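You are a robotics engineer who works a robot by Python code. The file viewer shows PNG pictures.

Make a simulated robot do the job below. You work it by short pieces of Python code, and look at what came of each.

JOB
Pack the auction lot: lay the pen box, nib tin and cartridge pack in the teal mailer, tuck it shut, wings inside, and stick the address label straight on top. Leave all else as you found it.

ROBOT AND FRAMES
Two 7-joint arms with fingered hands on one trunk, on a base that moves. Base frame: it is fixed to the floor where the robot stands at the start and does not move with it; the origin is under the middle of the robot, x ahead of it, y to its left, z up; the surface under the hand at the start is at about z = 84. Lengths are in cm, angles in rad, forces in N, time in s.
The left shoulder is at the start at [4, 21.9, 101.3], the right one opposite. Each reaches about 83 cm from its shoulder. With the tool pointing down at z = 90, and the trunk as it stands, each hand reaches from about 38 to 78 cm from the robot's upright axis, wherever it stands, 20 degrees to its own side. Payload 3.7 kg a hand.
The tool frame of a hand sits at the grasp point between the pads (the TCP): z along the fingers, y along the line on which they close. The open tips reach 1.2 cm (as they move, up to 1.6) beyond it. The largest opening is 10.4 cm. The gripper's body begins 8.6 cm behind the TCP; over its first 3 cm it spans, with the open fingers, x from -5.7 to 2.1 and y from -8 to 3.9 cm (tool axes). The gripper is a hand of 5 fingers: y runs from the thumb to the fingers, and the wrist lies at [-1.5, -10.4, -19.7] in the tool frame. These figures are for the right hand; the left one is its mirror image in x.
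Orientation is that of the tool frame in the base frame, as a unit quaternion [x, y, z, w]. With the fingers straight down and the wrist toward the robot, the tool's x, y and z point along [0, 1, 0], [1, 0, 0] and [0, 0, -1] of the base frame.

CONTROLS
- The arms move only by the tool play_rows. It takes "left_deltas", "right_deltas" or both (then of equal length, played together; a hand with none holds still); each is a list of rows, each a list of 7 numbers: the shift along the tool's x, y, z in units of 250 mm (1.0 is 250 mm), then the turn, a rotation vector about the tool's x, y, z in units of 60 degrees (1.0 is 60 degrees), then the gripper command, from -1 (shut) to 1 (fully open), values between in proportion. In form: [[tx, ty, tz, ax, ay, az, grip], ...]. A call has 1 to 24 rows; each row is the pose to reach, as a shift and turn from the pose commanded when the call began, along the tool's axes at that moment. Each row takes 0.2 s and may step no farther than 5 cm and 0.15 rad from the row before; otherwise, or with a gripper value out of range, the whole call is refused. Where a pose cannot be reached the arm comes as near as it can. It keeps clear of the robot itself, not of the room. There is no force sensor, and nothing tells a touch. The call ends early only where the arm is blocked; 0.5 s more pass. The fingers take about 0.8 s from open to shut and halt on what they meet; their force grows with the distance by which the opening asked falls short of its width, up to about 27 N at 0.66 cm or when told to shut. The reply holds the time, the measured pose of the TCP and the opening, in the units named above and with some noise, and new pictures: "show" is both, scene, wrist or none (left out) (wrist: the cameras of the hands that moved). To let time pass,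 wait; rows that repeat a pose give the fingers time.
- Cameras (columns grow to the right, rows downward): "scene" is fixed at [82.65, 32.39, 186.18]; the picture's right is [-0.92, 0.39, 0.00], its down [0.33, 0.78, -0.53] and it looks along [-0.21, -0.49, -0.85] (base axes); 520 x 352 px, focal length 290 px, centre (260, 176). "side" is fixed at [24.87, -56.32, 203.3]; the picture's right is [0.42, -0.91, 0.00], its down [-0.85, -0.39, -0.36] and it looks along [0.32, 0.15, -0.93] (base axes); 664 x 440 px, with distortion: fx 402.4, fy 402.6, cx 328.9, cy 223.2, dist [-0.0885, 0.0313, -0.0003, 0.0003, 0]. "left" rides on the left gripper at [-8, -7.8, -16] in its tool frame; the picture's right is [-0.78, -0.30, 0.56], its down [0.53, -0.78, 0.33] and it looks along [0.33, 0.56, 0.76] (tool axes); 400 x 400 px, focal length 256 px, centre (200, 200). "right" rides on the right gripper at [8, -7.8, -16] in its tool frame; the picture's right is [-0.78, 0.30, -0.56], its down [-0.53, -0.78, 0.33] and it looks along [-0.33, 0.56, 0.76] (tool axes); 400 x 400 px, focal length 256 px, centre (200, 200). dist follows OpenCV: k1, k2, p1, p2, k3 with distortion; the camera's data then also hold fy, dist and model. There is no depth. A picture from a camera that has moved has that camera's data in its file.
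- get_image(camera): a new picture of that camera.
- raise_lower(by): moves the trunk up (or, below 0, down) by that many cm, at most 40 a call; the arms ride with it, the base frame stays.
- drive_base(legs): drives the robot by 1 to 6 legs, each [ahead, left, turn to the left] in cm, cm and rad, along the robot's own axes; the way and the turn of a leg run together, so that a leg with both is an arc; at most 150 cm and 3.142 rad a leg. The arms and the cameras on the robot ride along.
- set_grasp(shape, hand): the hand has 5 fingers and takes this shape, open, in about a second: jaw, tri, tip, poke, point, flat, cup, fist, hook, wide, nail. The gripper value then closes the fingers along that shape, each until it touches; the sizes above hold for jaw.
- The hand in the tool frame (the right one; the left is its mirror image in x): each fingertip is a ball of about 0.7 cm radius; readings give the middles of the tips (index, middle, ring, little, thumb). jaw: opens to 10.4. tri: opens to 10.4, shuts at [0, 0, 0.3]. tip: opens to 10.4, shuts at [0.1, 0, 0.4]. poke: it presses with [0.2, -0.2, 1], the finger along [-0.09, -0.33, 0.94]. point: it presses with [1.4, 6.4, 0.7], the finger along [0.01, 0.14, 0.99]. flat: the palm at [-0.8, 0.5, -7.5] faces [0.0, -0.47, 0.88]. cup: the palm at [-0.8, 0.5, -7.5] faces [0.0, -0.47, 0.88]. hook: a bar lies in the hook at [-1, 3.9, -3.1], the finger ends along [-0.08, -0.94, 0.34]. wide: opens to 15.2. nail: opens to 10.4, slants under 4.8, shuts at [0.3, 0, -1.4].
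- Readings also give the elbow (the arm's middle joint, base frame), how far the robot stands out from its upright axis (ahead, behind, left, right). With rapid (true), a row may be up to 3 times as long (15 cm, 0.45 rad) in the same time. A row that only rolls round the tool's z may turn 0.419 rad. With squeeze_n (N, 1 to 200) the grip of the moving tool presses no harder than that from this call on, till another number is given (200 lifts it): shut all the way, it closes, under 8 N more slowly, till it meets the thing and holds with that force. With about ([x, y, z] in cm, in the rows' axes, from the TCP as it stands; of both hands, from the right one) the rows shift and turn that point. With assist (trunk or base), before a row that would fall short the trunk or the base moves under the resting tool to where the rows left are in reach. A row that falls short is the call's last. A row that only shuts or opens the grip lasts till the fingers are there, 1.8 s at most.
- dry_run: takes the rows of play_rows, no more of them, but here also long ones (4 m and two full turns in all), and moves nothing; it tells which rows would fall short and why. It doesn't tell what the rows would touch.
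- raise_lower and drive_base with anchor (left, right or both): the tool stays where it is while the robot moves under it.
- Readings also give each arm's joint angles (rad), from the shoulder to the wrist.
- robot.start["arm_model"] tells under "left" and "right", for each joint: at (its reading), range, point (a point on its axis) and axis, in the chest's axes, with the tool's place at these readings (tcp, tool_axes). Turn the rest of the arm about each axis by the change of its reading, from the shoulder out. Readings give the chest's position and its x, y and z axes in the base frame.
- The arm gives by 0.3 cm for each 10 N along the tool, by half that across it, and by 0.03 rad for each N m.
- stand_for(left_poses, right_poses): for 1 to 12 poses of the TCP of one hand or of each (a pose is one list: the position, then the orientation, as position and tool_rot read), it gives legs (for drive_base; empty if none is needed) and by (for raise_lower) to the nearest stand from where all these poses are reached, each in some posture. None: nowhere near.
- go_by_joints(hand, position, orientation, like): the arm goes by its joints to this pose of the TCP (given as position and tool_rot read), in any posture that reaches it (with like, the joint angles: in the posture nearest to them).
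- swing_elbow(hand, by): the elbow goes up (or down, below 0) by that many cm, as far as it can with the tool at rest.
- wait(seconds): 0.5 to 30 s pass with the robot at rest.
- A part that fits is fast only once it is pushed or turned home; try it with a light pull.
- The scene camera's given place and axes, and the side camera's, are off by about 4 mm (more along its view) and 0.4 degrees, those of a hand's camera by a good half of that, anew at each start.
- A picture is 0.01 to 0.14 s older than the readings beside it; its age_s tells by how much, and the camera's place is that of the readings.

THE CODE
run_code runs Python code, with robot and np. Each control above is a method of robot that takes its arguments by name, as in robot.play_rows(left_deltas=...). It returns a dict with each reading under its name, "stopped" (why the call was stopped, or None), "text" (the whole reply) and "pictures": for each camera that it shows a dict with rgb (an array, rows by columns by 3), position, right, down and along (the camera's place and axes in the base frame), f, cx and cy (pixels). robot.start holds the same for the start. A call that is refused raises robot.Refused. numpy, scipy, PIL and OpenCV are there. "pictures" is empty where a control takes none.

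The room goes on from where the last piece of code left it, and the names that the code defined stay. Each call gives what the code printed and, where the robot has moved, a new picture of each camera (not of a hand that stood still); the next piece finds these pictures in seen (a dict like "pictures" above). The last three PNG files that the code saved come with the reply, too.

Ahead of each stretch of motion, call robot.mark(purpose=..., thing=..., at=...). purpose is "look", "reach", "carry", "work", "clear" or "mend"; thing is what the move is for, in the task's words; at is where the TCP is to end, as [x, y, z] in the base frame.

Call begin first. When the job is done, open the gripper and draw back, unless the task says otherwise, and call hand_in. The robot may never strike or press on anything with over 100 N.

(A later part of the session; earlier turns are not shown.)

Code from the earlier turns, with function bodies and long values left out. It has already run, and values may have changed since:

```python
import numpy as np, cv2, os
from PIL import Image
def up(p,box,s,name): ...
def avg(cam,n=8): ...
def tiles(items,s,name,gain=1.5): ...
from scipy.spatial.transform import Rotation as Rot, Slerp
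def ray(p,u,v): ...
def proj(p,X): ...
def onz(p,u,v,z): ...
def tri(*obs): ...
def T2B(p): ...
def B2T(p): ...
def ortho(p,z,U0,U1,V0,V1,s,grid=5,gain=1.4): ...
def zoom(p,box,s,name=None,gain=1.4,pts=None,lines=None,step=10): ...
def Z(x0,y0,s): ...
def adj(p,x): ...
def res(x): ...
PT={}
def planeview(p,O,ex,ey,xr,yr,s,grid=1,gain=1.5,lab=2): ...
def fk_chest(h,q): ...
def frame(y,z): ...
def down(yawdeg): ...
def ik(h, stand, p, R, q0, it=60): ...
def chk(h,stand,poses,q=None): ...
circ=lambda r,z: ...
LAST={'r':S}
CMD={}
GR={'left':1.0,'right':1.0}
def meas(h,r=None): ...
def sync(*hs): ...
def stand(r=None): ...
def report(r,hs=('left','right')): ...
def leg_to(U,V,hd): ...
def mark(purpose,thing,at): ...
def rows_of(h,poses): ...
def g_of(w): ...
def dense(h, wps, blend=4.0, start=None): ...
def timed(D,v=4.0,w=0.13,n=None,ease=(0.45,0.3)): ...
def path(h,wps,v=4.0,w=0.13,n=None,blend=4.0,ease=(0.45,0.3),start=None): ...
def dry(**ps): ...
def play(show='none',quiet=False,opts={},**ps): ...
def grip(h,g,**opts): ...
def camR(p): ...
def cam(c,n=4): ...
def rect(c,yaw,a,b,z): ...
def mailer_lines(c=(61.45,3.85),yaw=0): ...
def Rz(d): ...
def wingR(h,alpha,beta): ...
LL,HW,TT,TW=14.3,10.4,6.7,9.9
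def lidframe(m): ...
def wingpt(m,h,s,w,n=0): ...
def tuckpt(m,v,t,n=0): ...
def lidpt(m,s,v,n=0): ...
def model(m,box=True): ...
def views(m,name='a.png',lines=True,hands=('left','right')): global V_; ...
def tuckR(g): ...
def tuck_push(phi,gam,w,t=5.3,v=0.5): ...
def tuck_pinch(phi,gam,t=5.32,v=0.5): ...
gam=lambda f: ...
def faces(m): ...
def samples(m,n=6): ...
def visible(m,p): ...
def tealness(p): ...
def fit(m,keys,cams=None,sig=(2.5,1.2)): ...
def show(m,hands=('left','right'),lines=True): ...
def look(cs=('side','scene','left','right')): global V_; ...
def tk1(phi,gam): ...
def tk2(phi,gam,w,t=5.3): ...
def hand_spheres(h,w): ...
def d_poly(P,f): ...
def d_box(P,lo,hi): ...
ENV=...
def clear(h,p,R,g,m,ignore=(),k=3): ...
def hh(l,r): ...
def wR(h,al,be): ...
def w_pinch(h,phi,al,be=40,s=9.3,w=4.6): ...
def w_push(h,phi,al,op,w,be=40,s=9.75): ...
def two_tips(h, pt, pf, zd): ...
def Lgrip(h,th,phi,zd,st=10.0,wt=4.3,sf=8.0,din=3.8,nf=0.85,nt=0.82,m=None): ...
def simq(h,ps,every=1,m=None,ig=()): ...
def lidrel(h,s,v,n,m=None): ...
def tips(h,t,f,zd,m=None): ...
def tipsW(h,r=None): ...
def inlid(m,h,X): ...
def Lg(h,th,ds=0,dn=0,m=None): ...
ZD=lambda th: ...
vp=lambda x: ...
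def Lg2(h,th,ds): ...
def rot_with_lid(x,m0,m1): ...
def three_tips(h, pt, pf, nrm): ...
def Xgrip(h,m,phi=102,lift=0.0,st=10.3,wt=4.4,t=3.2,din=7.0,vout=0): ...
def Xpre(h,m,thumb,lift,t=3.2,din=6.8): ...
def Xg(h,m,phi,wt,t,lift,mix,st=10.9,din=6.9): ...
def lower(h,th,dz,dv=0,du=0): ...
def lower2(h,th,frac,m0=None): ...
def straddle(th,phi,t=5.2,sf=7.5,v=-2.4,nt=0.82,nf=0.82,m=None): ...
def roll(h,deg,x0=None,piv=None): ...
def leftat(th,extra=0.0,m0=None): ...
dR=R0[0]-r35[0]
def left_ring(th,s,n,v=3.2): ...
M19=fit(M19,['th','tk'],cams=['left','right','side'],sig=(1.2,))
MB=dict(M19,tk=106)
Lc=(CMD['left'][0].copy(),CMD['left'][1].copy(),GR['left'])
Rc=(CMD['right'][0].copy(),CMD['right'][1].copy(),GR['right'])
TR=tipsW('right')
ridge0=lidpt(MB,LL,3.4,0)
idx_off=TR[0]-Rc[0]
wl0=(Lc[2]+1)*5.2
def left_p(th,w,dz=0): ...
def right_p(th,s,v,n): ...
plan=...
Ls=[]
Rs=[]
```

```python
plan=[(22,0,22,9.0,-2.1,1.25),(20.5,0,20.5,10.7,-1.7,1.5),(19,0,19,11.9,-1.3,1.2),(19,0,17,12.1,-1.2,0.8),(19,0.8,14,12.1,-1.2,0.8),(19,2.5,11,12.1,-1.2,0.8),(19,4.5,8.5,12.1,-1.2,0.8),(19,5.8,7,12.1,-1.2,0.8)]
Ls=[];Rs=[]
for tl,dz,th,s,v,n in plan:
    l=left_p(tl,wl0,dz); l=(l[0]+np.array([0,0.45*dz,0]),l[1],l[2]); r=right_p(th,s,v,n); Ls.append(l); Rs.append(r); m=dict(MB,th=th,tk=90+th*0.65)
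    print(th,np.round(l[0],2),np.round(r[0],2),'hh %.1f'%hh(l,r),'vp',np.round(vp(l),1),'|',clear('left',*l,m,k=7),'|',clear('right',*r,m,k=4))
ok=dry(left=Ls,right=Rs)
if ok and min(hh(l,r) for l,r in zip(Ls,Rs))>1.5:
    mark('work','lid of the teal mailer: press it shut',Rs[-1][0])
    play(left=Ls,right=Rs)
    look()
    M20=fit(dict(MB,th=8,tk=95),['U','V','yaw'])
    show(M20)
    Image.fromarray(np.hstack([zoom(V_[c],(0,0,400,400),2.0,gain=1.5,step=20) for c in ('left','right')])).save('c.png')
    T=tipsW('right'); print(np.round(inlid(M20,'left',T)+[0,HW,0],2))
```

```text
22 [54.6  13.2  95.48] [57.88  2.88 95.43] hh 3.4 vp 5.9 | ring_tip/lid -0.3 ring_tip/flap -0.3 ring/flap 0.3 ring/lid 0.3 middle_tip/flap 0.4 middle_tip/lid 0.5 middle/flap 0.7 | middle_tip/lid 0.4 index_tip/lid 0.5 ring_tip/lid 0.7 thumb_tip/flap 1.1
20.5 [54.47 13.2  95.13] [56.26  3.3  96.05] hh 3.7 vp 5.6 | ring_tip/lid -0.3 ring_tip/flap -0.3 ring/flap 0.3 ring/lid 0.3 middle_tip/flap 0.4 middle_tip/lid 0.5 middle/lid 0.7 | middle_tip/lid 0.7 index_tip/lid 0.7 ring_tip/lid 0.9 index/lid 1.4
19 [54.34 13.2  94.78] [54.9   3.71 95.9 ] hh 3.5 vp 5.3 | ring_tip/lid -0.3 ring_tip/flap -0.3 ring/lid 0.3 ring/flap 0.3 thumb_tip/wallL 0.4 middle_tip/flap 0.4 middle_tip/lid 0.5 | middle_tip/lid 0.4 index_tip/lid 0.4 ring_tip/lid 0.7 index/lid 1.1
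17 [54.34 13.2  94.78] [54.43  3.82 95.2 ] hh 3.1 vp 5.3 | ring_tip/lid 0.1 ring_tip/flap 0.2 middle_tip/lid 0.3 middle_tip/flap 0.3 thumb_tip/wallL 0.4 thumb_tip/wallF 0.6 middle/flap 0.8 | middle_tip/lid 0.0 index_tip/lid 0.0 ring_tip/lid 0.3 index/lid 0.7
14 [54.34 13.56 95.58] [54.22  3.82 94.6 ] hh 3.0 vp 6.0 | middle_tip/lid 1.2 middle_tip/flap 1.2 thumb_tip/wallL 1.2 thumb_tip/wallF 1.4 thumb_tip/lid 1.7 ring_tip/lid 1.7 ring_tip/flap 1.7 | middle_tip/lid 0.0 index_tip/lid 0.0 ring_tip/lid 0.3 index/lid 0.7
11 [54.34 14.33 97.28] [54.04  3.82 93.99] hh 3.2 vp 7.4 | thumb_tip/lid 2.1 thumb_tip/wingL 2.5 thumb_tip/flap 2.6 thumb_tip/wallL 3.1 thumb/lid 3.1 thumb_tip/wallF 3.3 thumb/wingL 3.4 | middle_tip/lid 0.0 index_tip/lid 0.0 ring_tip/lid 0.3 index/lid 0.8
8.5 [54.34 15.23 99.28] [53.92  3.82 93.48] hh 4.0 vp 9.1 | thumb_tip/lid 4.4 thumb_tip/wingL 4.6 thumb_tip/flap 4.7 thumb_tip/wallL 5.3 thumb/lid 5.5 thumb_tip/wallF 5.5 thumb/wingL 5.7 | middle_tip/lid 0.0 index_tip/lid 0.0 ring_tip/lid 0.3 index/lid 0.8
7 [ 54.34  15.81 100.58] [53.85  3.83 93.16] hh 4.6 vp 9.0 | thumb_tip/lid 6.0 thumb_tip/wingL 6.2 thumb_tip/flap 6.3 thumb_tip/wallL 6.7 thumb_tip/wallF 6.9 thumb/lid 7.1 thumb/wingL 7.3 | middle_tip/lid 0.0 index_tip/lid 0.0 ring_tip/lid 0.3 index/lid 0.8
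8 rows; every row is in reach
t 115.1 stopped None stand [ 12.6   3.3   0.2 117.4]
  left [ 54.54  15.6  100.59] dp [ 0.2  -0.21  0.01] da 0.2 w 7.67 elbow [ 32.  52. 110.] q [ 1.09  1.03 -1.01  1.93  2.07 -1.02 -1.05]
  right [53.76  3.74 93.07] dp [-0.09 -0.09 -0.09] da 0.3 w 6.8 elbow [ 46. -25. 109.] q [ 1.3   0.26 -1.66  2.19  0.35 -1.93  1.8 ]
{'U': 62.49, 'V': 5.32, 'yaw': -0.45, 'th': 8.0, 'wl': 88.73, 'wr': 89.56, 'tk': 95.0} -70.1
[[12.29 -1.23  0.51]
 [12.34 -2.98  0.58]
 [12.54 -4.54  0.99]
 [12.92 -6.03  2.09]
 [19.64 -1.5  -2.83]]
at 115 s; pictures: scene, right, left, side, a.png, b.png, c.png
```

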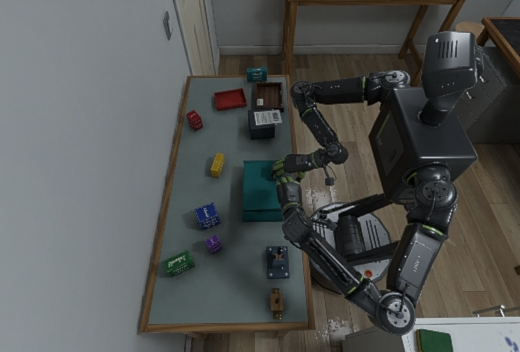

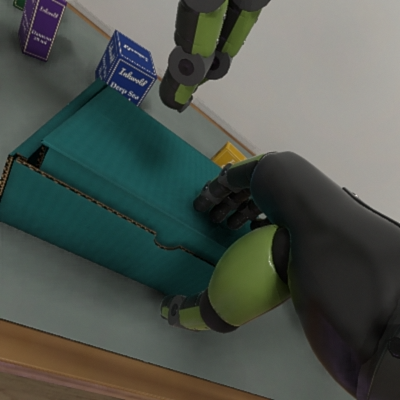

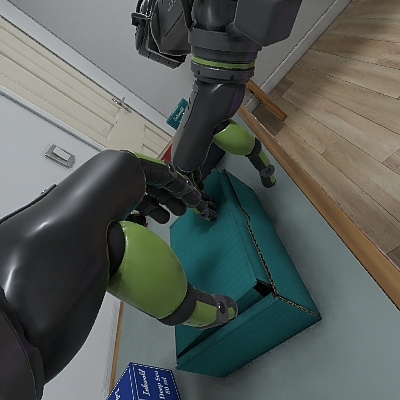

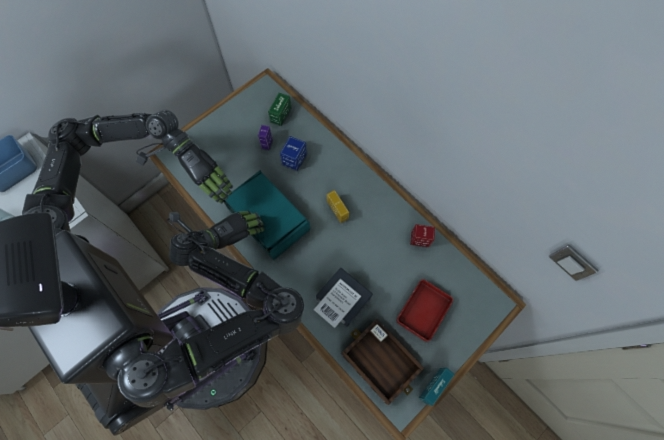

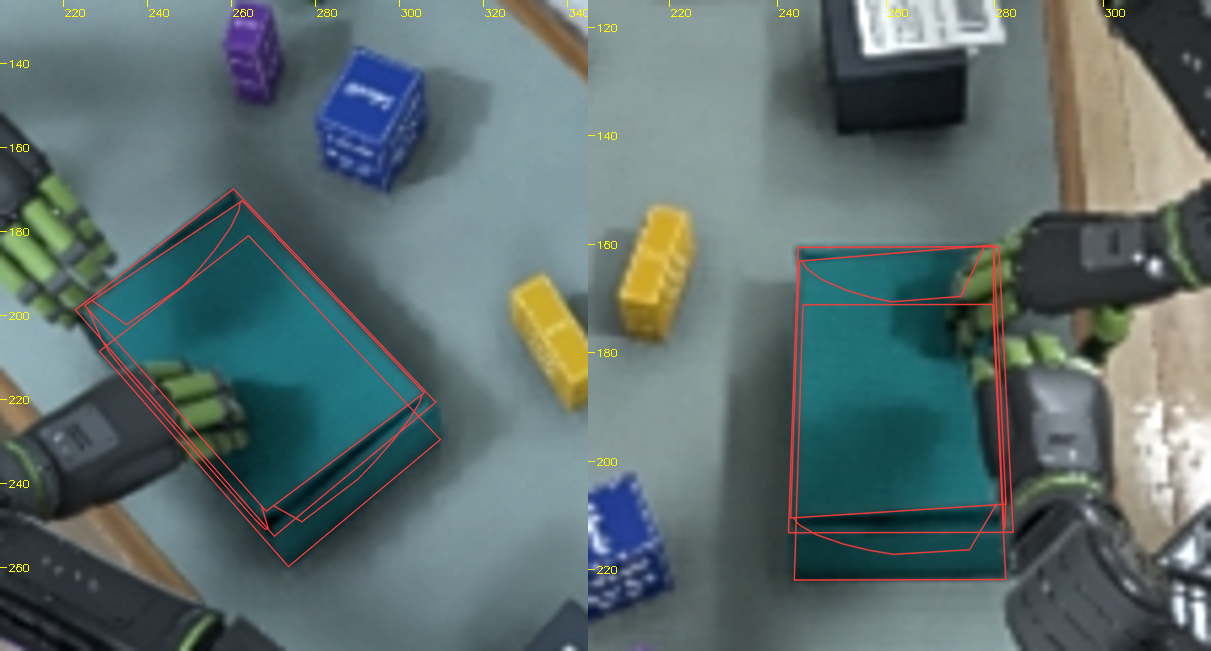

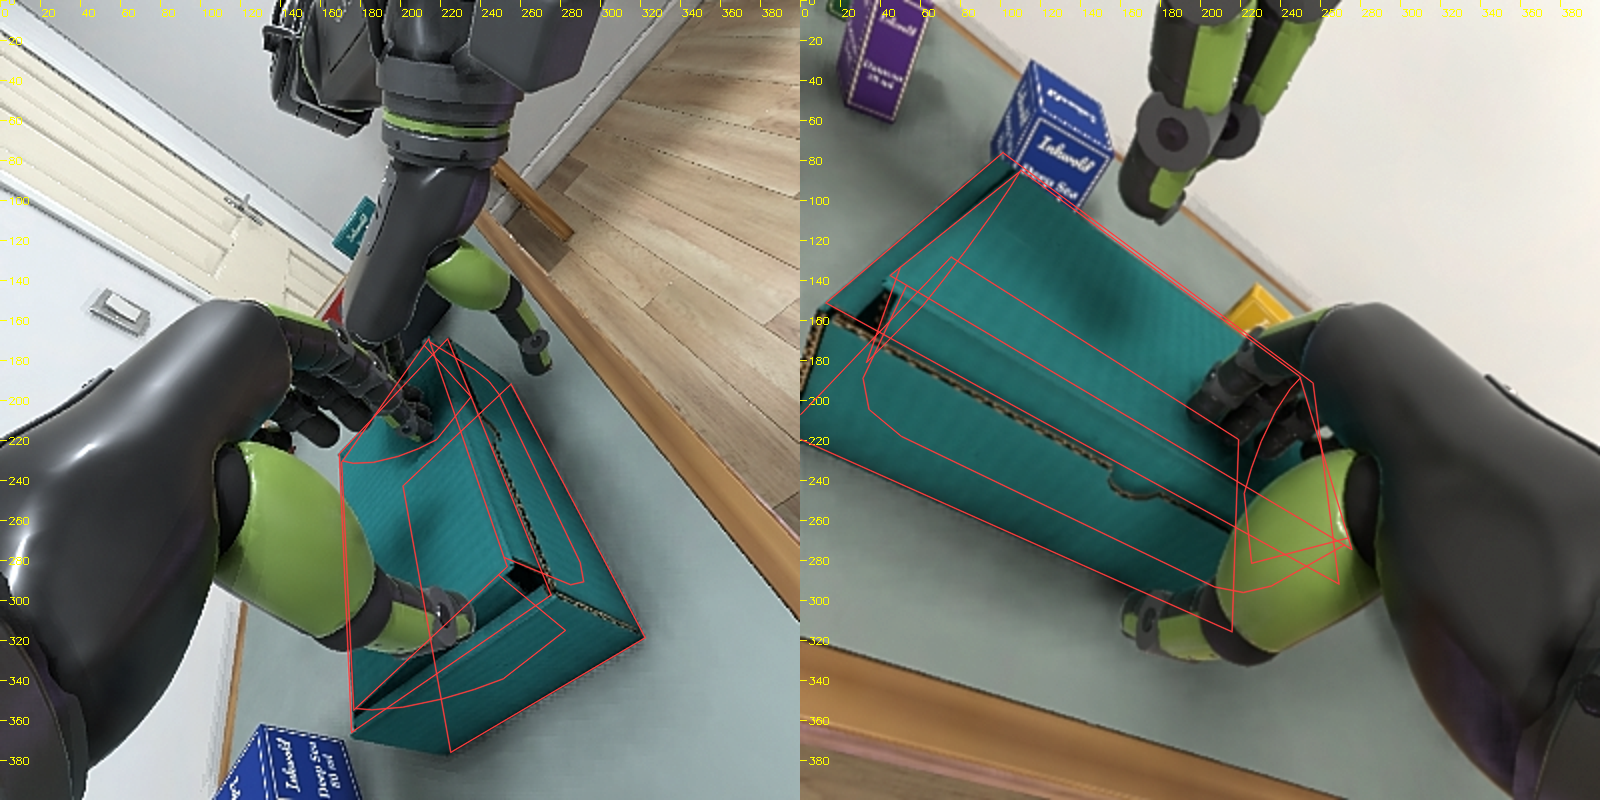

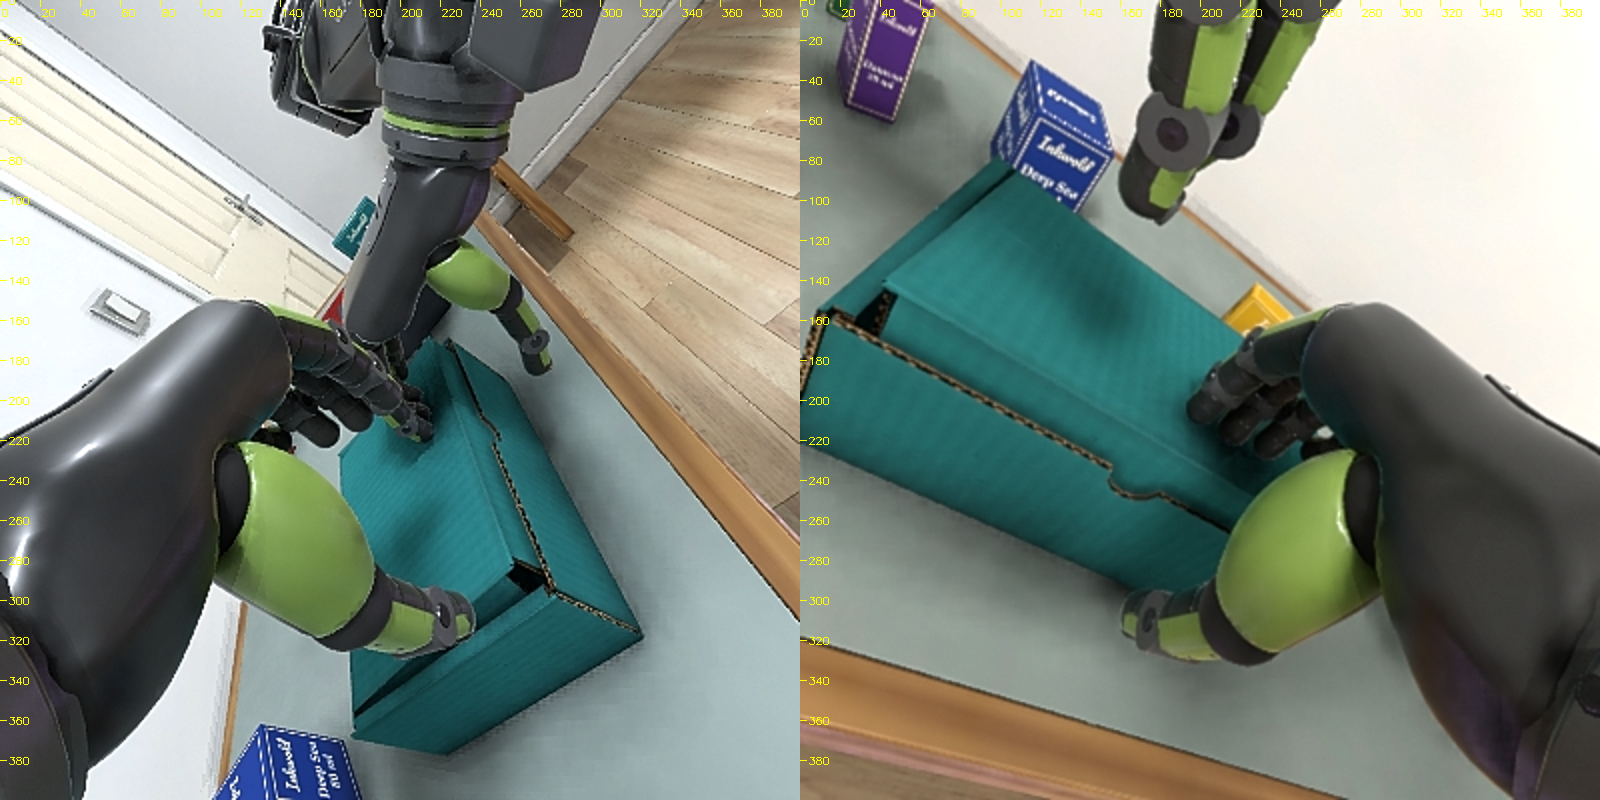

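```python
Rs=[right_p(th,12.1,-1.2,n) for th,n in [(4.5,0.8),(2.2,0.8),(0.5,0.75),(0,0.6),(0,0.5)]]
mark('work','lid of the teal mailer: press it home',Rs[-1][0])
play(right=Rs)
look()
M21=dict(M20,th=0,tk=90)
show(M21)
Image.fromarray(np.hstack([zoom(V_['left'],(150,150,350,390),3.4,gain=1.7,step=20)[:800],zoom(V_['right'],(0,40,280,320),3.0,gain=1.8,step=20)[:800]])).save('c.png')
T=tipsW('right'); print(np.round(inlid(M21,'left',T)+[0,HW,0],2)); print(np.round(LAST['r']['right_fingertips'],2))
```

```text
t 116.5 stopped None stand [ 12.6   3.3   0.2 117.4]
  right [53.54  3.62 91.51] dp [-0.13 -0.2   0.11] da 0.4 w 6.79 elbow [ 46. -25. 108.] q [ 1.26  0.26 -1.69  2.18  0.3  -1.92  1.82]
[[12.32 -1.34  0.67]
 [12.37 -3.09  0.74]
 [12.5  -4.66  1.18]
 [12.73 -6.14  2.32]
 [20.06 -1.61 -1.64]]
[[ 0.62  3.95  0.39]
 [-1.13  4.01  0.34]
 [-2.7   4.09 -0.09]
 [-4.2   4.28 -1.22]
 [-0.04 -4.1   0.29]]
at 116 s; pictures: scene, right, side, a.png, b.png, c.png
```

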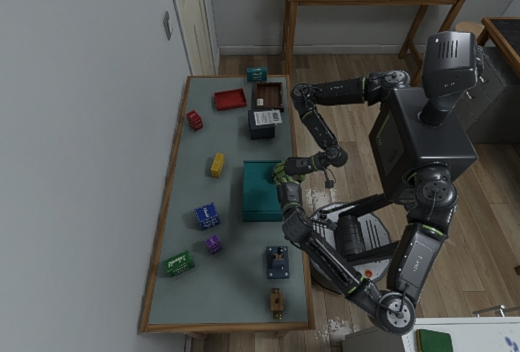

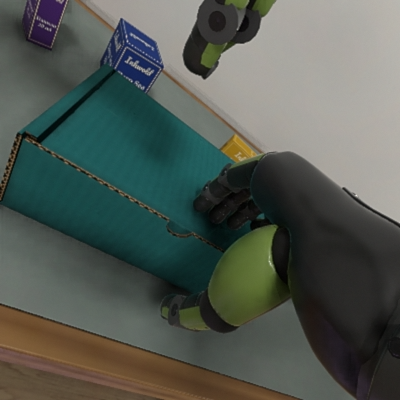

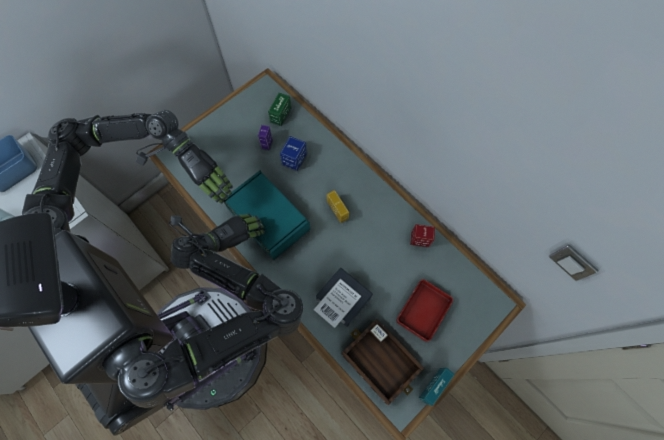

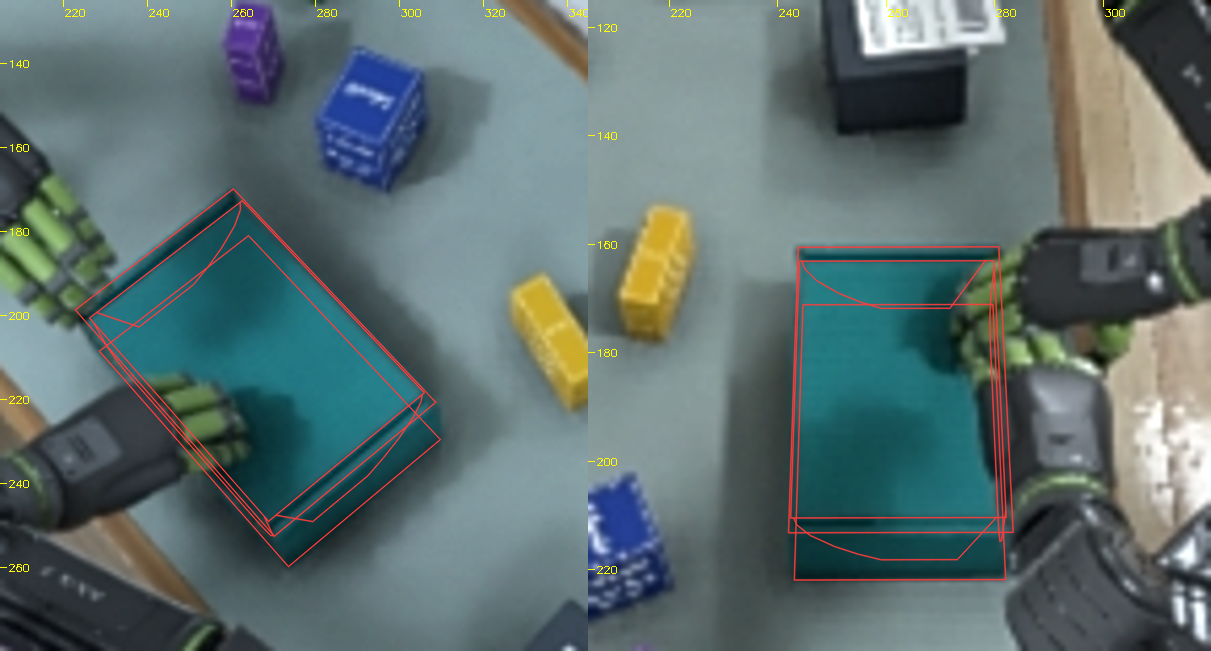

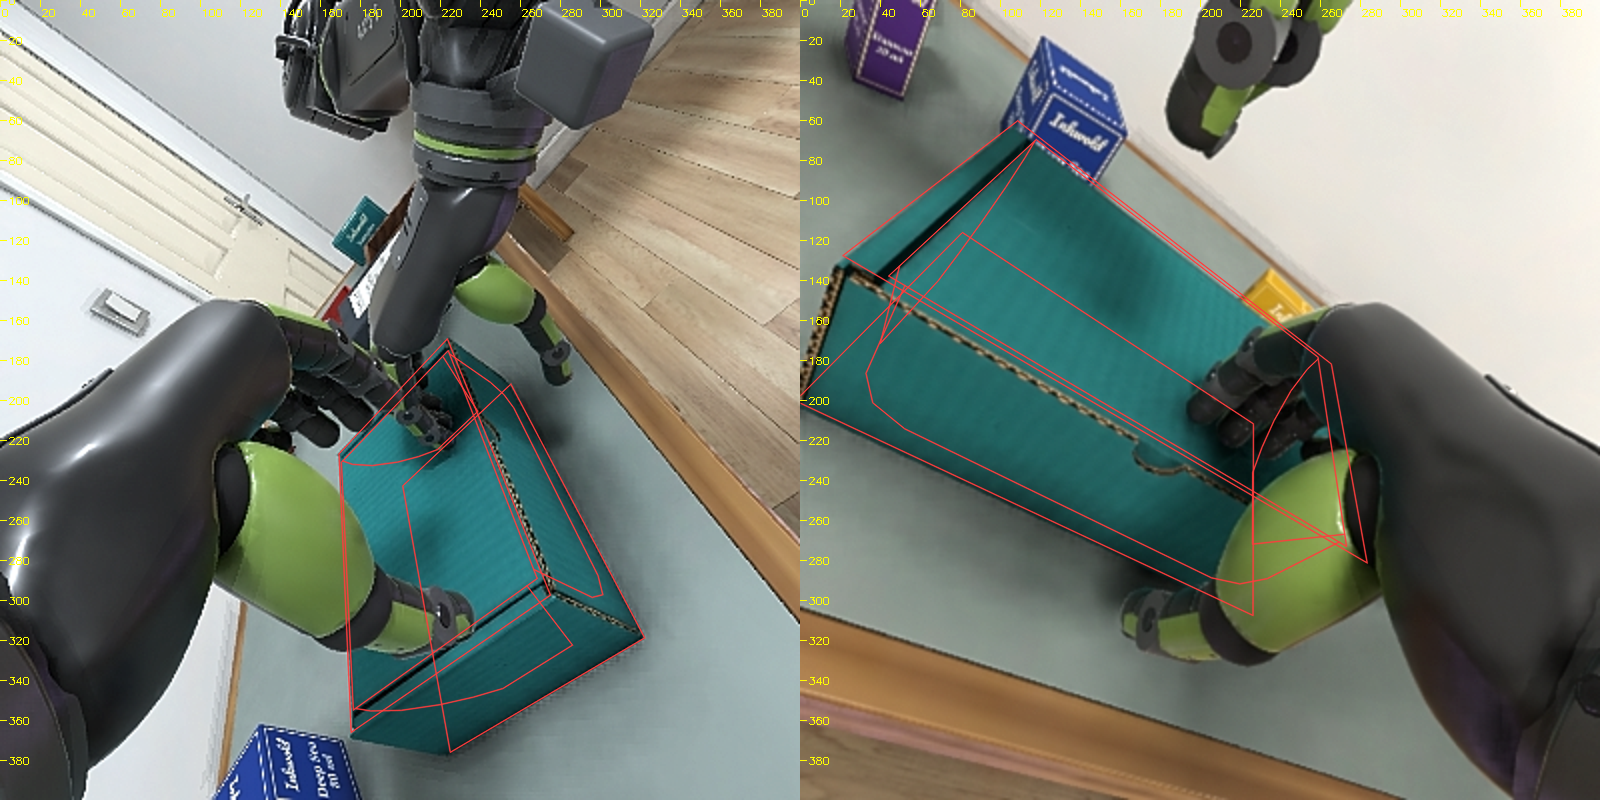

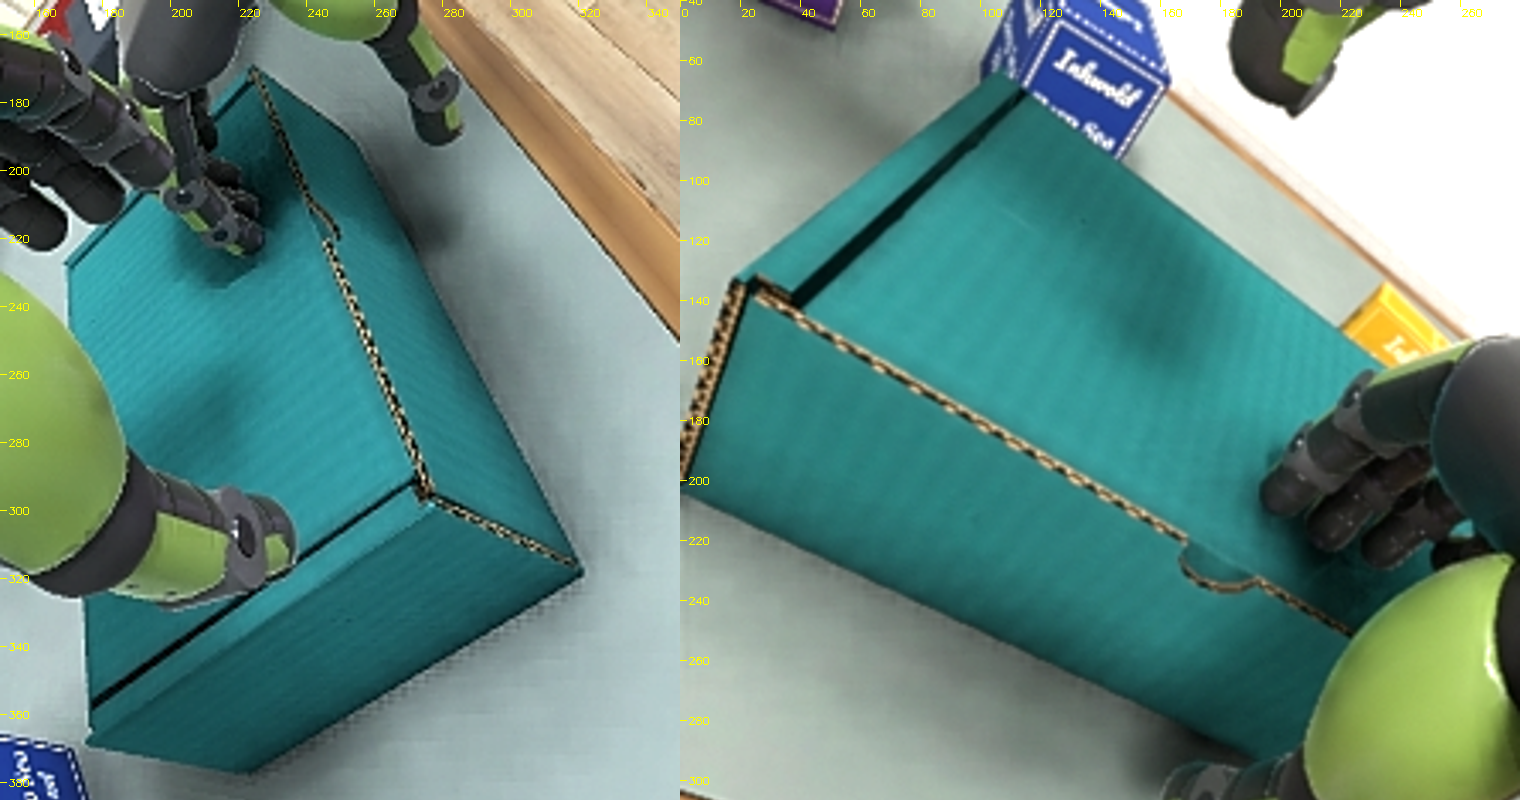

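```python
print(ENV); print({k:np.round(v,2) for k,v in PT.items()})
r=LAST['r']; print([k for k in r.keys()])
am=robot.start['arm_model']['right']
print(am if not isinstance(am,dict) else {k:v for k,v in am.items()})
Image.fromarray(np.hstack([zoom(V_['side'],(300,250,390,340),9,gain=1.3,step=10),zoom(V_['scene'],(235,95,295,155),13.5,gain=1.5,step=10)])).save('a.png')
```

```text
{'table': ([46.5, -68, 60], [101, 53.5, 84.1]), 'vise': ([53.5, 26.5, 84], [61.5, 38.5, 91]), 'vpen': ([56.3, 31.4, 84], [58.4, 33.6, 100]), 'block': ([56, 43, 84], [60.5, 48.5, 91.5]), 'disp': ([56, -36, 84], [68.6, -23, 91.6]), 'label': ([53.2, -34.6, 91], [57, -26, 91.9]), 'blue': ([78.5, 11.5, 84], [88, 21, 92.5]), 'purple': ([77, 25, 84], [82, 30, 92.5]), 'yellow': ([78.5, -12.5, 84], [83.5, -2.5, 89.6]), 'crate': ([50.5, -59, 84], [65, -40, 89])}
{'screwFR': array([54.77, 27.9 , 85.63]), 'screwBR': array([59.97, 27.95, 85.65]), 'screwFL': array([54.76, 36.71, 85.67]), 'screwBL': array([60.09, 36.74, 85.52]), 'blkscrew': array([58.24, 41.84, 84.45]), 'pen_BRtop': array([82.21, 44.81, 86.22]), 'FLtop': array([54.09, 15.24, 91.71]), 'FLbot': array([54.04, 15.33, 84.22]), 'BLtop': array([68.88, 15.44, 91.75]), 'FRtop': array([54.04, -7.64, 91.82]), 'BRtop': array([68.84, -7.62, 92.01]), 'wingL_up': array([ 68.92,  20.69, 103.04]), 'wingR_up': array([ 69.22, -12.79, 102.83]), 'wingR_lo': array([ 68.92, -12.89,  98.06]), 'lidR': array([ 69.06,  -6.56, 106.07]), 'lab_BL': array([ 64.83, -25.51,  91.47]), 'lab_BR': array([ 65.67, -33.14,  91.87]), 'lab_FL': array([ 53.31, -26.8 ,  91.3 ]), 'lab_FR': array([ 54.19, -34.47,  91.68]), 'disp_BLtop': array([ 67.15, -23.19,  91.2 ]), 'disp_BRtop': array([ 68.53, -34.89,  91.19]), 'disp_FLbot': array([ 56.43, -24.49,  84.15]), 'disp_BLbot': array([ 67.11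, -23.29,  84.03]), 'ink1': array([ 64.15, -41.61,  87.78]), 'ink2': array([ 64.17, -45.77,  87.86]), 'ink3': array([ 61.44, -45.78,  87.85]), 'ink4': array([ 61.57, -41.56,  87.72]), 'tabFL': array([101.04,  53.31,  83.78]), 'tabFR': array([101.69, -68.46,  83.64])}
['stopped', 'text', 'time', 'left_position', 'left_tool_rot', 'left_grip_width', 'left_shape', 'left_fingertips', 'left_joint angles', 'left_elbow', 'right_position', 'right_tool_rot', 'right_grip_width', 'right_shape', 'right_fingertips', 'right_joint angles', 'right_elbow', "right joints allow a turn about the tool's z of", 'trunk travel left (down, up)', 'robot x, y, heading', 'stands out', 'chest position', 'chest axes', 'pictures']
{'at': [1.68616, 1.04022, -0.66584, 1.64916, 1.32034, -2.01236, 0.43179], 'range': [[-1.15192, 2.96706], [-0.40143, 2.56563], [-2.56563, 2.56563], [0.03491, 2.51327], [-2.86234, 2.86234], [-2.00713, 2.00713], [-3.00197, 3.00197]], 'point': [[3.83, -14.89, 0.09], [3.83, -21.74, 0.1], [8.61, -29.95, 0.68], [20.64, -48.47, 3.71], [25.43, -46.58, 11.79], [33.33, -39.0, 28.42], [36.65, -39.01, 24.04]], 'axis': [[0.0, -1.0, 0.0017], [0.1168, -0.0017, -0.9932], [0.5025, -0.8624, 0.0605], [-0.7458, -0.3971, 0.5349], [0.3966, 0.3805, 0.8354], [0.3336, -0.9076, 0.2549], [0.6038, -0.002, -0.7972]], 'slides': [False, False, False, False, False, False, False], 'tcp': [43.82, -37.55, 8.72], 'tool_axes': [[0.0, 1.0, -0.0025], [1.0, 0.0, 0.0024], [0.0024, -0.0025, -1.0]]}
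at 116 s; pictures: a.png
```

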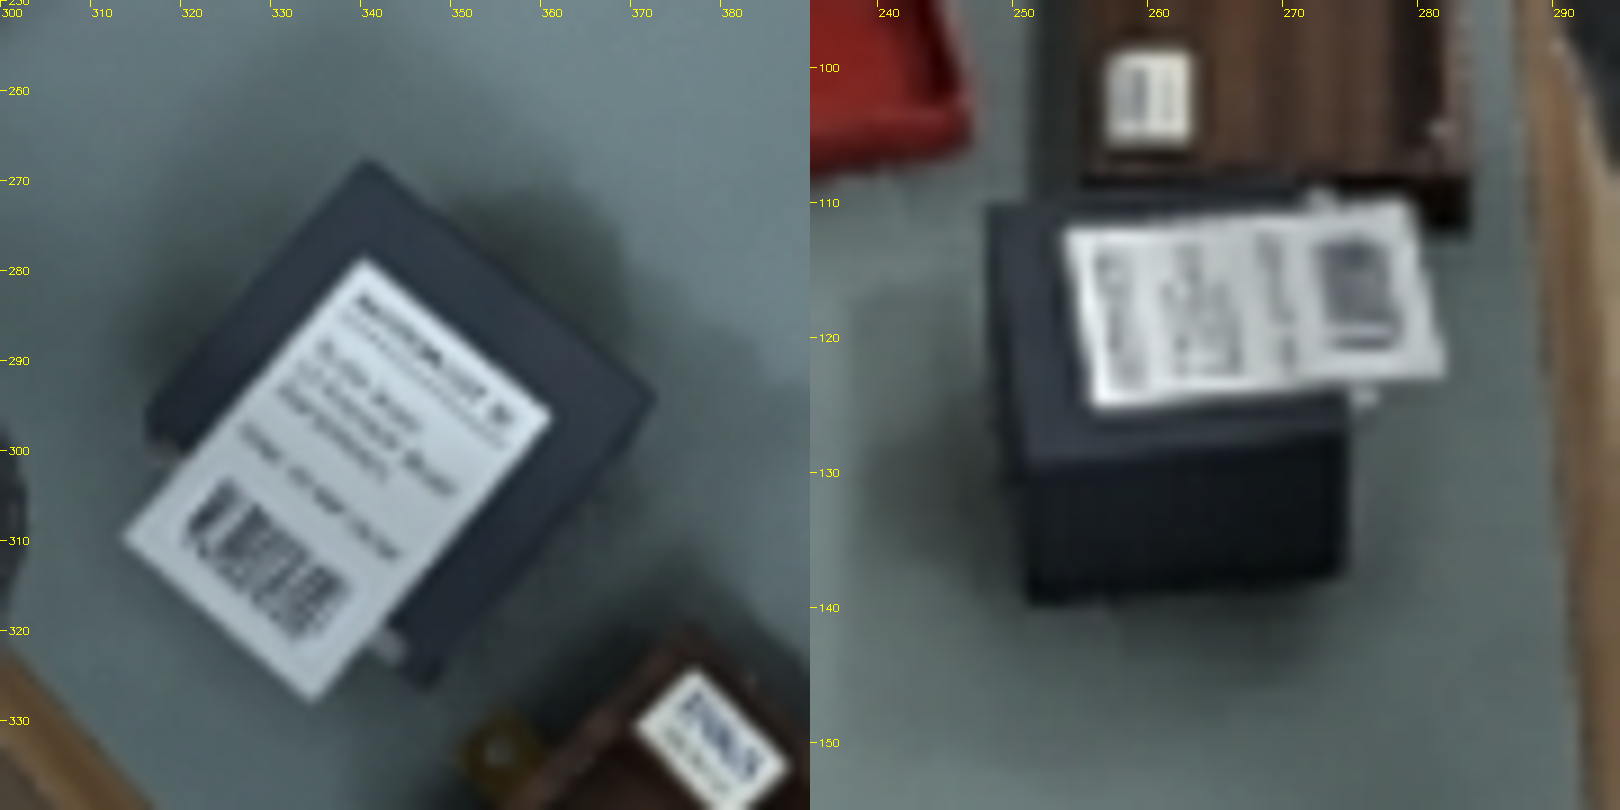

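```python
LYAW=6.3; LF=np.array([53.75,-30.63,91.5]); la=Rz(LYAW)@[1,0,0]
PIN=np.array([0,-0.2,0.35])
def pinch_pose(P,yaw,g): R=Rz(yaw)@tuckR(g); return np.array(P)-R@PIN,R
s=stand(); print(s); q0=LAST['r']['right_joint angles']
for dz in (0,-8):
  for g in (70,85):
    for d in (0,20):
        ss=(s[0],s[1],s[2],s[3]+dz)
        pp=pinch_pose(LF+1.2*la-6*la,LYAW+d,g); pk=pinch_pose(LF+1.2*la,LYAW+d,g); pl=pinch_pose([57.8,5.3,94],d,g-12)
        q=np.array(q0)
        print('--- dz',dz,'g',g,'d',d)
        for nm,(p,R) in [('pre',pp),('pick',pk),('place',pl)]:
            q,e,a,pts=ik('right',ss,p,R,q); print('  ',nm,q.round(2),'err %.1f %.1f'%(e,a),'elb',pts[3].round(0),'wr',pts[5].round(0),'ext %.0f'%np.linalg.norm(pts[5]-pts[1]), clear('right',p,R,g_of(3),M21,k=2))
```

```text
(np.float64(12.57533292735377), np.float64(3.271391411343501), np.float64(0.19746471945906818), np.float64(117.35))
--- dz 0 g 70 d 0
   pre [ 0.62  1.47 -1.86  2.06 -1.61 -1.5   2.58] err 0.0 0.0 elb [ 19. -50. 113.] wr [ 27. -35.  89.] ext 35 middle_tip/label 3.0 index_tip/label 3.2
   pick [ 0.55  1.39 -1.61  1.99 -1.53 -1.34  2.58] err 0.0 0.0 elb [ 21. -49. 111.] wr [ 33. -34.  89.] ext 37 thumb_tip/label 0.7 thumb/label 0.7
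   place [ 0.46  0.25 -1.31  2.01 -1.09 -1.43  1.31] err 0.0 0.0 elb [ 31. -25.  90.] wr [35.  4. 96.] ext 36 thumb_tip/lid -0.2 thumb/wallF -0.1
--- dz 0 g 70 d 20
   pre [ 0.75  1.53 -1.91  1.86 -1.95 -1.36  3.  ] err 0.0 0.6 elb [ 18. -50. 115.] wr [ 30. -42.  89.] ext 40 ring_tip/label 2.5 middle_tip/label 2.8
   pick [ 0.79  1.43 -1.8   1.78 -1.89 -1.24  3.  ] err 0.2 3.1 elb [ 21. -50. 113.] wr [ 36. -42.  89.] ext 42 thumb_tip/label 0.7 thumb/label 0.7
   place [ 0.79  0.54 -1.59  2.12 -0.89 -1.25  1.61] err 0.0 0.0 elb [ 37. -33.  98.] wr [37. -4. 96.] ext 33 thumb_tip/lid -0.2 thumb/lid -0.1
--- dz 0 g 85 d 0
   pre [ 0.45  1.3  -1.71  1.85 -1.75 -1.75  2.62] err 0.0 0.0 elb [ 21. -48. 108.] wr [ 28. -35.  83.] ext 40 thumb/table 3.5 middle_tip/label 3.6
   pick [ 0.39  1.22 -1.47  1.77 -1.71 -1.57  2.66] err 0.0 0.0 elb [ 22. -48. 106.] wr [ 34. -34.  83.] ext 42 thumb_tip/disp 0.6 thumb_tip/label 0.8
   place [ 0.43  0.27 -1.38  1.84 -1.43 -1.39  1.55] err 0.0 0.0 elb [ 30. -25.  89.] wr [36.  4. 90.] ext 40 thumb/lid -0.7 thumb/wallF -0.5
--- dz 0 g 85 d 20
   pre [ 0.65  1.34 -1.88  1.67 -1.95 -1.7   3.  ] err 0.0 0.0 elb [ 22. -49. 110.] wr [ 31. -42.  83.] ext 44 ring_tip/label 3.0 middle_tip/label 3.3
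   pick [ 0.75  1.25 -1.85  1.57 -1.89 -1.59  3.  ] err 0.2 3.2 elb [ 24. -48. 109.] wr [ 37. -41.  83.] ext 46 thumb_tip/disp 0.5 thumb_tip/label 0.8
   place [ 0.67  0.52 -1.58  1.95 -1.33 -1.22  1.84] err 0.0 0.0 elb [ 34. -32.  95.] wr [37. -4. 90.] ext 38 thumb/lid -0.7 thumb/wallF -0.6
--- dz -8 g 70 d 0
   pre [ 0.87  1.71 -1.94  2.3  -1.58 -1.32  2.57] err 0.0 0.0 elb [ 14. -50. 111.] wr [ 27. -35.  89.] ext 29 middle_tip/label 3.0 index_tip/label 3.2
   pick [ 0.78  1.58 -1.68  2.22 -1.43 -1.21  2.53] err 0.0 0.0 elb [ 18. -50. 108.] wr [ 33. -34.  89.] ext 31 thumb_tip/label 0.7 thumb/label 0.7
   place [ 0.58  0.2  -1.26  2.17 -0.94 -1.54  1.08] err 0.0 0.0 elb [ 34. -23.  83.] wr [35.  4. 96.] ext 32 thumb_tip/lid -0.2 thumb/wallF -0.1
--- dz -8 g 70 d 20
   pre [ 0.61  1.76 -1.61  2.09 -1.93 -1.22  3.  ] err 0.3 4.0 elb [ 14. -50. 113.] wr [ 30. -42.  89.] ext 34 ring_tip/label 2.5 middle_tip/label 2.8
   pick [ 0.5   1.63 -1.34  1.99 -1.87 -1.08  3.  ] err 0.3 5.2 elb [ 17. -50. 110.] wr [ 36. -42.  89.] ext 37 thumb_tip/label 0.7 thumb/label 0.7
   place [ 0.75  0.51 -1.33  2.3  -0.67 -1.23  1.29] err 0.0 0.0 elb [ 36. -32.  89.] wr [37. -4. 96.] ext 29 thumb_tip/lid -0.2 thumb/lid -0.1
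--- dz -8 g 85 d 0
   pre [ 0.71  1.51 -1.87  2.12 -1.72 -1.65  2.58] err 0.0 0.0 elb [ 19. -50. 106.] wr [ 28. -35.  83.] ext 33 thumb/table 3.5 middle_tip/label 3.6
   pick [ 0.62  1.42 -1.61  2.03 -1.62 -1.5   2.59] err 0.0 0.0 elb [ 20. -50. 104.] wr [ 34. -34.  83.] ext 36 thumb_tip/disp 0.6 thumb_tip/label 0.8
   place [ 0.52  0.25 -1.32  2.05 -1.29 -1.4   1.3 ] err 0.0 0.0 elb [ 32. -24.  83.] wr [36.  4. 90.] ext 35 thumb/lid -0.7 thumb/wallF -0.5
--- dz -8 g 85 d 20
   pre [ 0.83  1.57 -1.9   1.93 -1.97 -1.54  3.  ] err 0.1 1.2 elb [ 18. -50. 108.] wr [ 31. -42.  83.] ext 38 ring_tip/label 3.0 middle_tip/label 3.3
   pick [ 0.83  1.46 -1.76  1.83 -1.9  -1.41  3.  ] err 0.2 3.4 elb [ 20. -50. 106.] wr [ 37. -41.  83.] ext 40 thumb_tip/disp 0.5 thumb_tip/label 0.8
   place [ 0.82  0.54 -1.56  2.17 -1.1  -1.27  1.64] err 0.0 0.0 elb [ 37. -33.  90.] wr [37. -4. 90.] ext 32 thumb/lid -0.7 thumb/wallF -0.6
at 116 s; pictures: none, as the robot has not moved
```

```python
MB=M21
G0=84
pre,Rp=pinch_pose(LF+1.2*la-5.5*la,LYAW,G0)
p0,Rr=CMD['right']
ps=path('right',[(p0+[0,-0.3,3.0],Rr,None),([50.5,-9,96.0],Rz(1)@tuckR(45),None),([47.8,-22,94.0],Rz(5)@tuckR(72),g_of(5.0)),(pre,Rp,g_of(4.4))],v=4.0,w=0.13,blend=3.0,ease=(0.3,0.3))
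simq('right',ps)
print('hh',min(hh((*CMD['left'],GR['left']),x) for x in ps))
print(dry(right=ps))
```

```text
0 [53.7  3.7 92.6] q [ 1.3  0.3 -1.7  2.2  0.4 -1.9  1.8] e 0.0/0 ext 32 elb [ 47. -25. 109.] middle_tip/lid 0.9 index_tip/lid 0.9
1 [53.4  2.4 94.5] q [ 1.4  0.3 -1.7  2.3  0.4 -1.9  1.9] e 0.0/0 ext 30 elb [ 47. -26. 111.] middle_tip/lid 3.0 index_tip/lid 3.0
2 [52.6 -0.8 94.9] q [ 1.4  0.4 -1.8  2.4  0.2 -2.   1.9] e 0.0/0 ext 26 elb [ 46. -28. 112.] middle_tip/lid 3.9 index_tip/lid 3.9
3 [51.8 -4.  95.4] q [ 1.4  0.5 -2.   2.5 -0.  -2.   1.9] e 0.2/0 ext 23 elb [ 45. -31. 111.] middle_tip/wallR 4.6 middle_tip/wallF 4.8
4 [50.9 -7.2 95.8] q [ 1.3  0.6 -2.1  2.5 -0.4 -2.   1.8] e 1.4/3 ext 23 elb [ 42. -35. 109.] index_tip/wallR 5.5 index_tip/wallF 5.7
5 [ 50.2 -10.5  95.8] q [ 1.2  0.8 -2.1  2.5 -0.7 -1.9  1.8] e 1.9/3 ext 23 elb [ 38. -40. 107.] index_tip/wallR 6.9 index_tip/wallF 7.1
6 [ 49.5 -13.9  95.2] q [ 1.   1.  -2.1  2.5 -1.  -1.7  1.8] e 0.3/1 ext 23 elb [ 32. -44. 107.] thumb_tip/table 7.2 thumb/table 7.5
7 [ 48.8 -17.3  94.7] q [ 0.9  1.1 -2.1  2.4 -1.3 -1.6  2. ] e 0.0/0 ext 25 elb [ 27. -47. 107.] thumb_tip/table 6.7 thumb/table 6.8
8 [ 48.1 -20.8  94.2] q [ 0.7  1.2 -2.   2.3 -1.5 -1.6  2.1] e 0.0/0 ext 28 elb [ 24. -48. 108.] thumb/table 6.1 thumb_tip/table 6.2
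9 [ 48.2 -24.5  93.4] q [ 0.7  1.3 -1.9  2.2 -1.6 -1.6  2.3] e 0.0/0 ext 32 elb [ 22. -48. 109.] thumb_tip/label 5.0 thumb/table 5.1
10 [ 48.7 -27.9  92.5] q [ 0.6  1.3 -1.9  2.  -1.7 -1.7  2.5] e 0.0/0 ext 36 elb [ 22. -49. 109.] thumb/table 4.0 thumb_tip/label 4.3
11 [ 49.  -30.1  92. ] q [ 0.5  1.3 -1.8  1.9 -1.7 -1.7  2.6] e 0.0/0 ext 39 elb [ 21. -49. 109.] thumb/table 3.3 middle_tip/label 3.8
12 [ 49.2 -31.1  91.7] q [ 0.5  1.3 -1.8  1.9 -1.7 -1.7  2.6] e 0.0/0 ext 40 elb [ 21. -49. 108.] thumb/table 3.0 middle_tip/label 3.5
hh 4.808441313659181
13 rows; right hand would fall short: row 5, 6, 7, 8, 9, 10, 11, 12 (row 5: joint 4, 6 at its end (1 is at the shoulder); short by 2.5 cm and 0.087 rad; another posture of the arm reaches the last pose; with assist the robot looks for a place from which the rows are in reach)
right fingertips at the last pose, as now bent (base frame): [[34.4, -47.3, 95.6], [34.0, -48.9, 95.6], [33.1, -50.4, 95.8], [31.6, -51.5, 96.1], [33.4, -47.6, 87.6]]
False
at 116 s; pictures: scene, side
```

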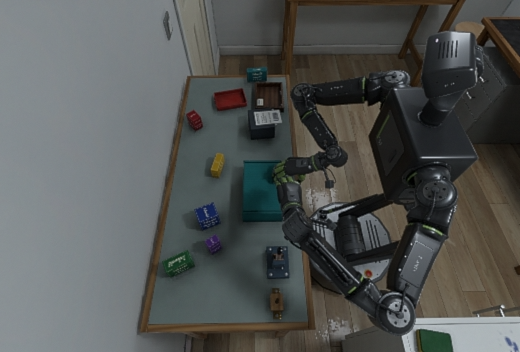

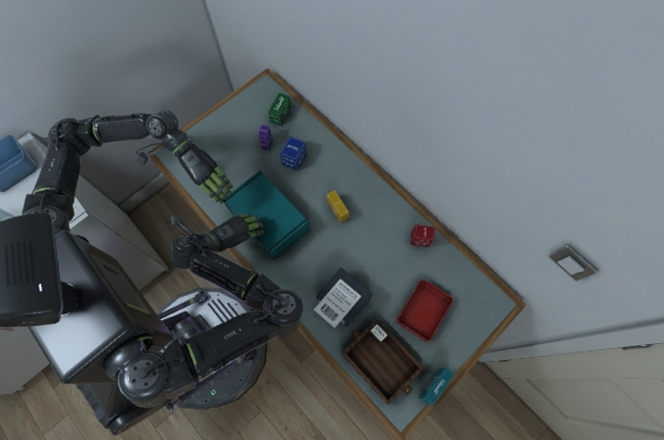

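```python
ps=path('right',[(p0+[0.3,0,2.6],Rot.from_rotvec([0,-0.12,0]).as_matrix()@Rr,None),([54,-2.5,94.0],Rz(1)@tuckR(56),None),([52.5,-12,93.0],Rz(4)@tuckR(78),g_of(5.5)),([49.3,-23,92.3],Rz(6)@tuckR(83),g_of(4.8)),(pre,Rp,g_of(4.4))],v=4.0,w=0.135,blend=2.5,ease=(0.4,0.3))
simq('right',ps)
print('hh',min(hh((*CMD['left'],GR['left']),x) for x in ps))
print(dry(right=ps))
```

```text
0 [53.8  3.8 92.6] q [ 1.3  0.3 -1.7  2.2  0.3 -1.9  1.9] e 0.0/0 ext 32 elb [ 46. -24. 109.] middle_tip/lid 1.1 index_tip/lid 1.1
1 [54.   3.4 94. ] q [ 1.3  0.3 -1.8  2.2  0.2 -2.   1.9] e 0.0/0 ext 31 elb [ 47. -24. 110.] middle_tip/lid 2.9 index_tip/lid 2.9
2 [54.  2. 94.] q [ 1.3  0.3 -1.9  2.3  0.  -2.   1.9] e 0.1/0 ext 29 elb [ 46. -25. 109.] middle_tip/lid 3.4 index_tip/lid 3.4
3 [54.   0.5 94. ] q [ 1.3  0.3 -2.   2.3 -0.2 -2.   1.9] e 0.7/2 ext 29 elb [ 46. -27. 108.] thumb_tip/wallF 3.2 thumb_tip/flap 3.5
4 [54. -1. 94.] q [ 1.1  0.4 -2.   2.3 -0.5 -2.   1.8] e 0.0/0 ext 29 elb [ 43. -29. 104.] thumb_tip/wallF 2.8 thumb_tip/flap 3.0
5 [53.9 -2.7 94. ] q [ 1.   0.5 -2.   2.3 -0.8 -1.9  1.7] e 0.0/0 ext 30 elb [ 40. -32. 102.] thumb_tip/wallF 2.4 thumb_tip/flap 2.6
6 [53.5 -5.9 93.6] q [ 0.9  0.6 -1.9  2.2 -1.1 -1.8  1.7] e 0.0/0 ext 30 elb [ 37. -36. 100.] thumb_tip/wallR 2.2 thumb_tip/wallF 2.2
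7 [53.  -9.1 93.3] q [ 0.8  0.8 -1.9  2.2 -1.3 -1.7  1.8] e 0.0/0 ext 32 elb [ 33. -39. 100.] thumb_tip/wallR 3.4 thumb_tip/wallF 3.4
8 [ 52.3 -12.7  93. ] q [ 0.7  0.9 -1.9  2.1 -1.5 -1.7  2. ] e 0.0/0 ext 34 elb [ 30. -42. 100.] thumb/table 4.1 thumb_tip/table 4.7
9 [ 51.2 -16.4  92.7] q [ 0.6  1.  -1.8  2.1 -1.6 -1.7  2.1] e 0.0/0 ext 34 elb [ 27. -44. 102.] thumb/table 3.9 thumb_tip/table 4.6
10 [ 50.1 -20.2  92.5] q [ 0.5  1.1 -1.8  2.  -1.7 -1.7  2.2] e 0.0/0 ext 35 elb [ 25. -46. 104.] thumb/table 3.6 thumb_tip/table 4.5
11 [ 49.3 -24.1  92.2] q [ 0.5  1.2 -1.7  2.  -1.7 -1.7  2.4] e 0.0/0 ext 37 elb [ 23. -47. 105.] thumb/table 3.4 middle_tip/label 3.9
12 [ 49.2 -27.6  92. ] q [ 0.4  1.3 -1.7  1.9 -1.7 -1.7  2.5] e 0.0/0 ext 38 elb [ 21. -48. 107.] thumb/table 3.2 middle_tip/label 3.7
13 [ 49.2 -30.   91.8] q [ 0.4  1.3 -1.7  1.9 -1.7 -1.7  2.6] e 0.0/0 ext 39 elb [ 21. -48. 108.] thumb/table 3.1 middle_tip/label 3.6
14 [ 49.2 -31.1  91.7] q [ 0.4  1.3 -1.6  1.9 -1.7 -1.7  2.6] e 0.0/0 ext 40 elb [ 20. -49. 108.] thumb/table 3.0 middle_tip/label 3.5
hh 4.690296781032772
15 rows; every row is in reach
True
at 116 s; pictures: scene, side
```

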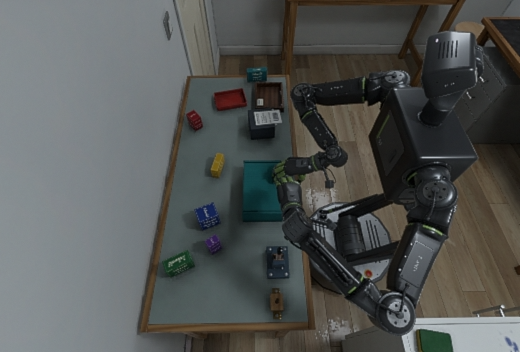

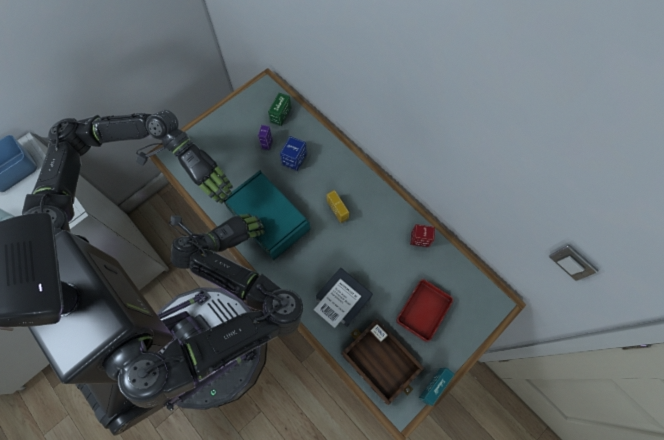

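```python
mark('clear','lid of the teal mailer',ps[1][0])
play(right=ps[:2]); REST=ps[2:]
look()
M22=fit(dict(M21),['U','V','yaw'],sig=(1.2,))
show(M22)
Image.fromarray(np.hstack([zoom(V_['left'],(150,150,350,390),3.4,gain=1.7,step=20)[:800],zoom(V_['right'],(0,60,280,340),3.0,gain=1.8,step=20)[:800]])).save('c.png')
```

```text
t 117.5 stopped None stand [ 12.6   3.3   0.2 117.3]
  right [53.87  3.35 94.03] dp [-0.09 -0.05  0.07] da 0.2 w 6.8 elbow [ 47. -24. 109.] q [ 1.31  0.25 -1.76  2.23  0.18 -2.    1.87]
{'U': 62.47, 'V': 5.33, 'yaw': -0.54, 'th': 0.0, 'wl': 88.73, 'wr': 89.56, 'tk': 90.0} -67.0
at 118 s; pictures: scene, right, side, a.png, b.png, c.png
```

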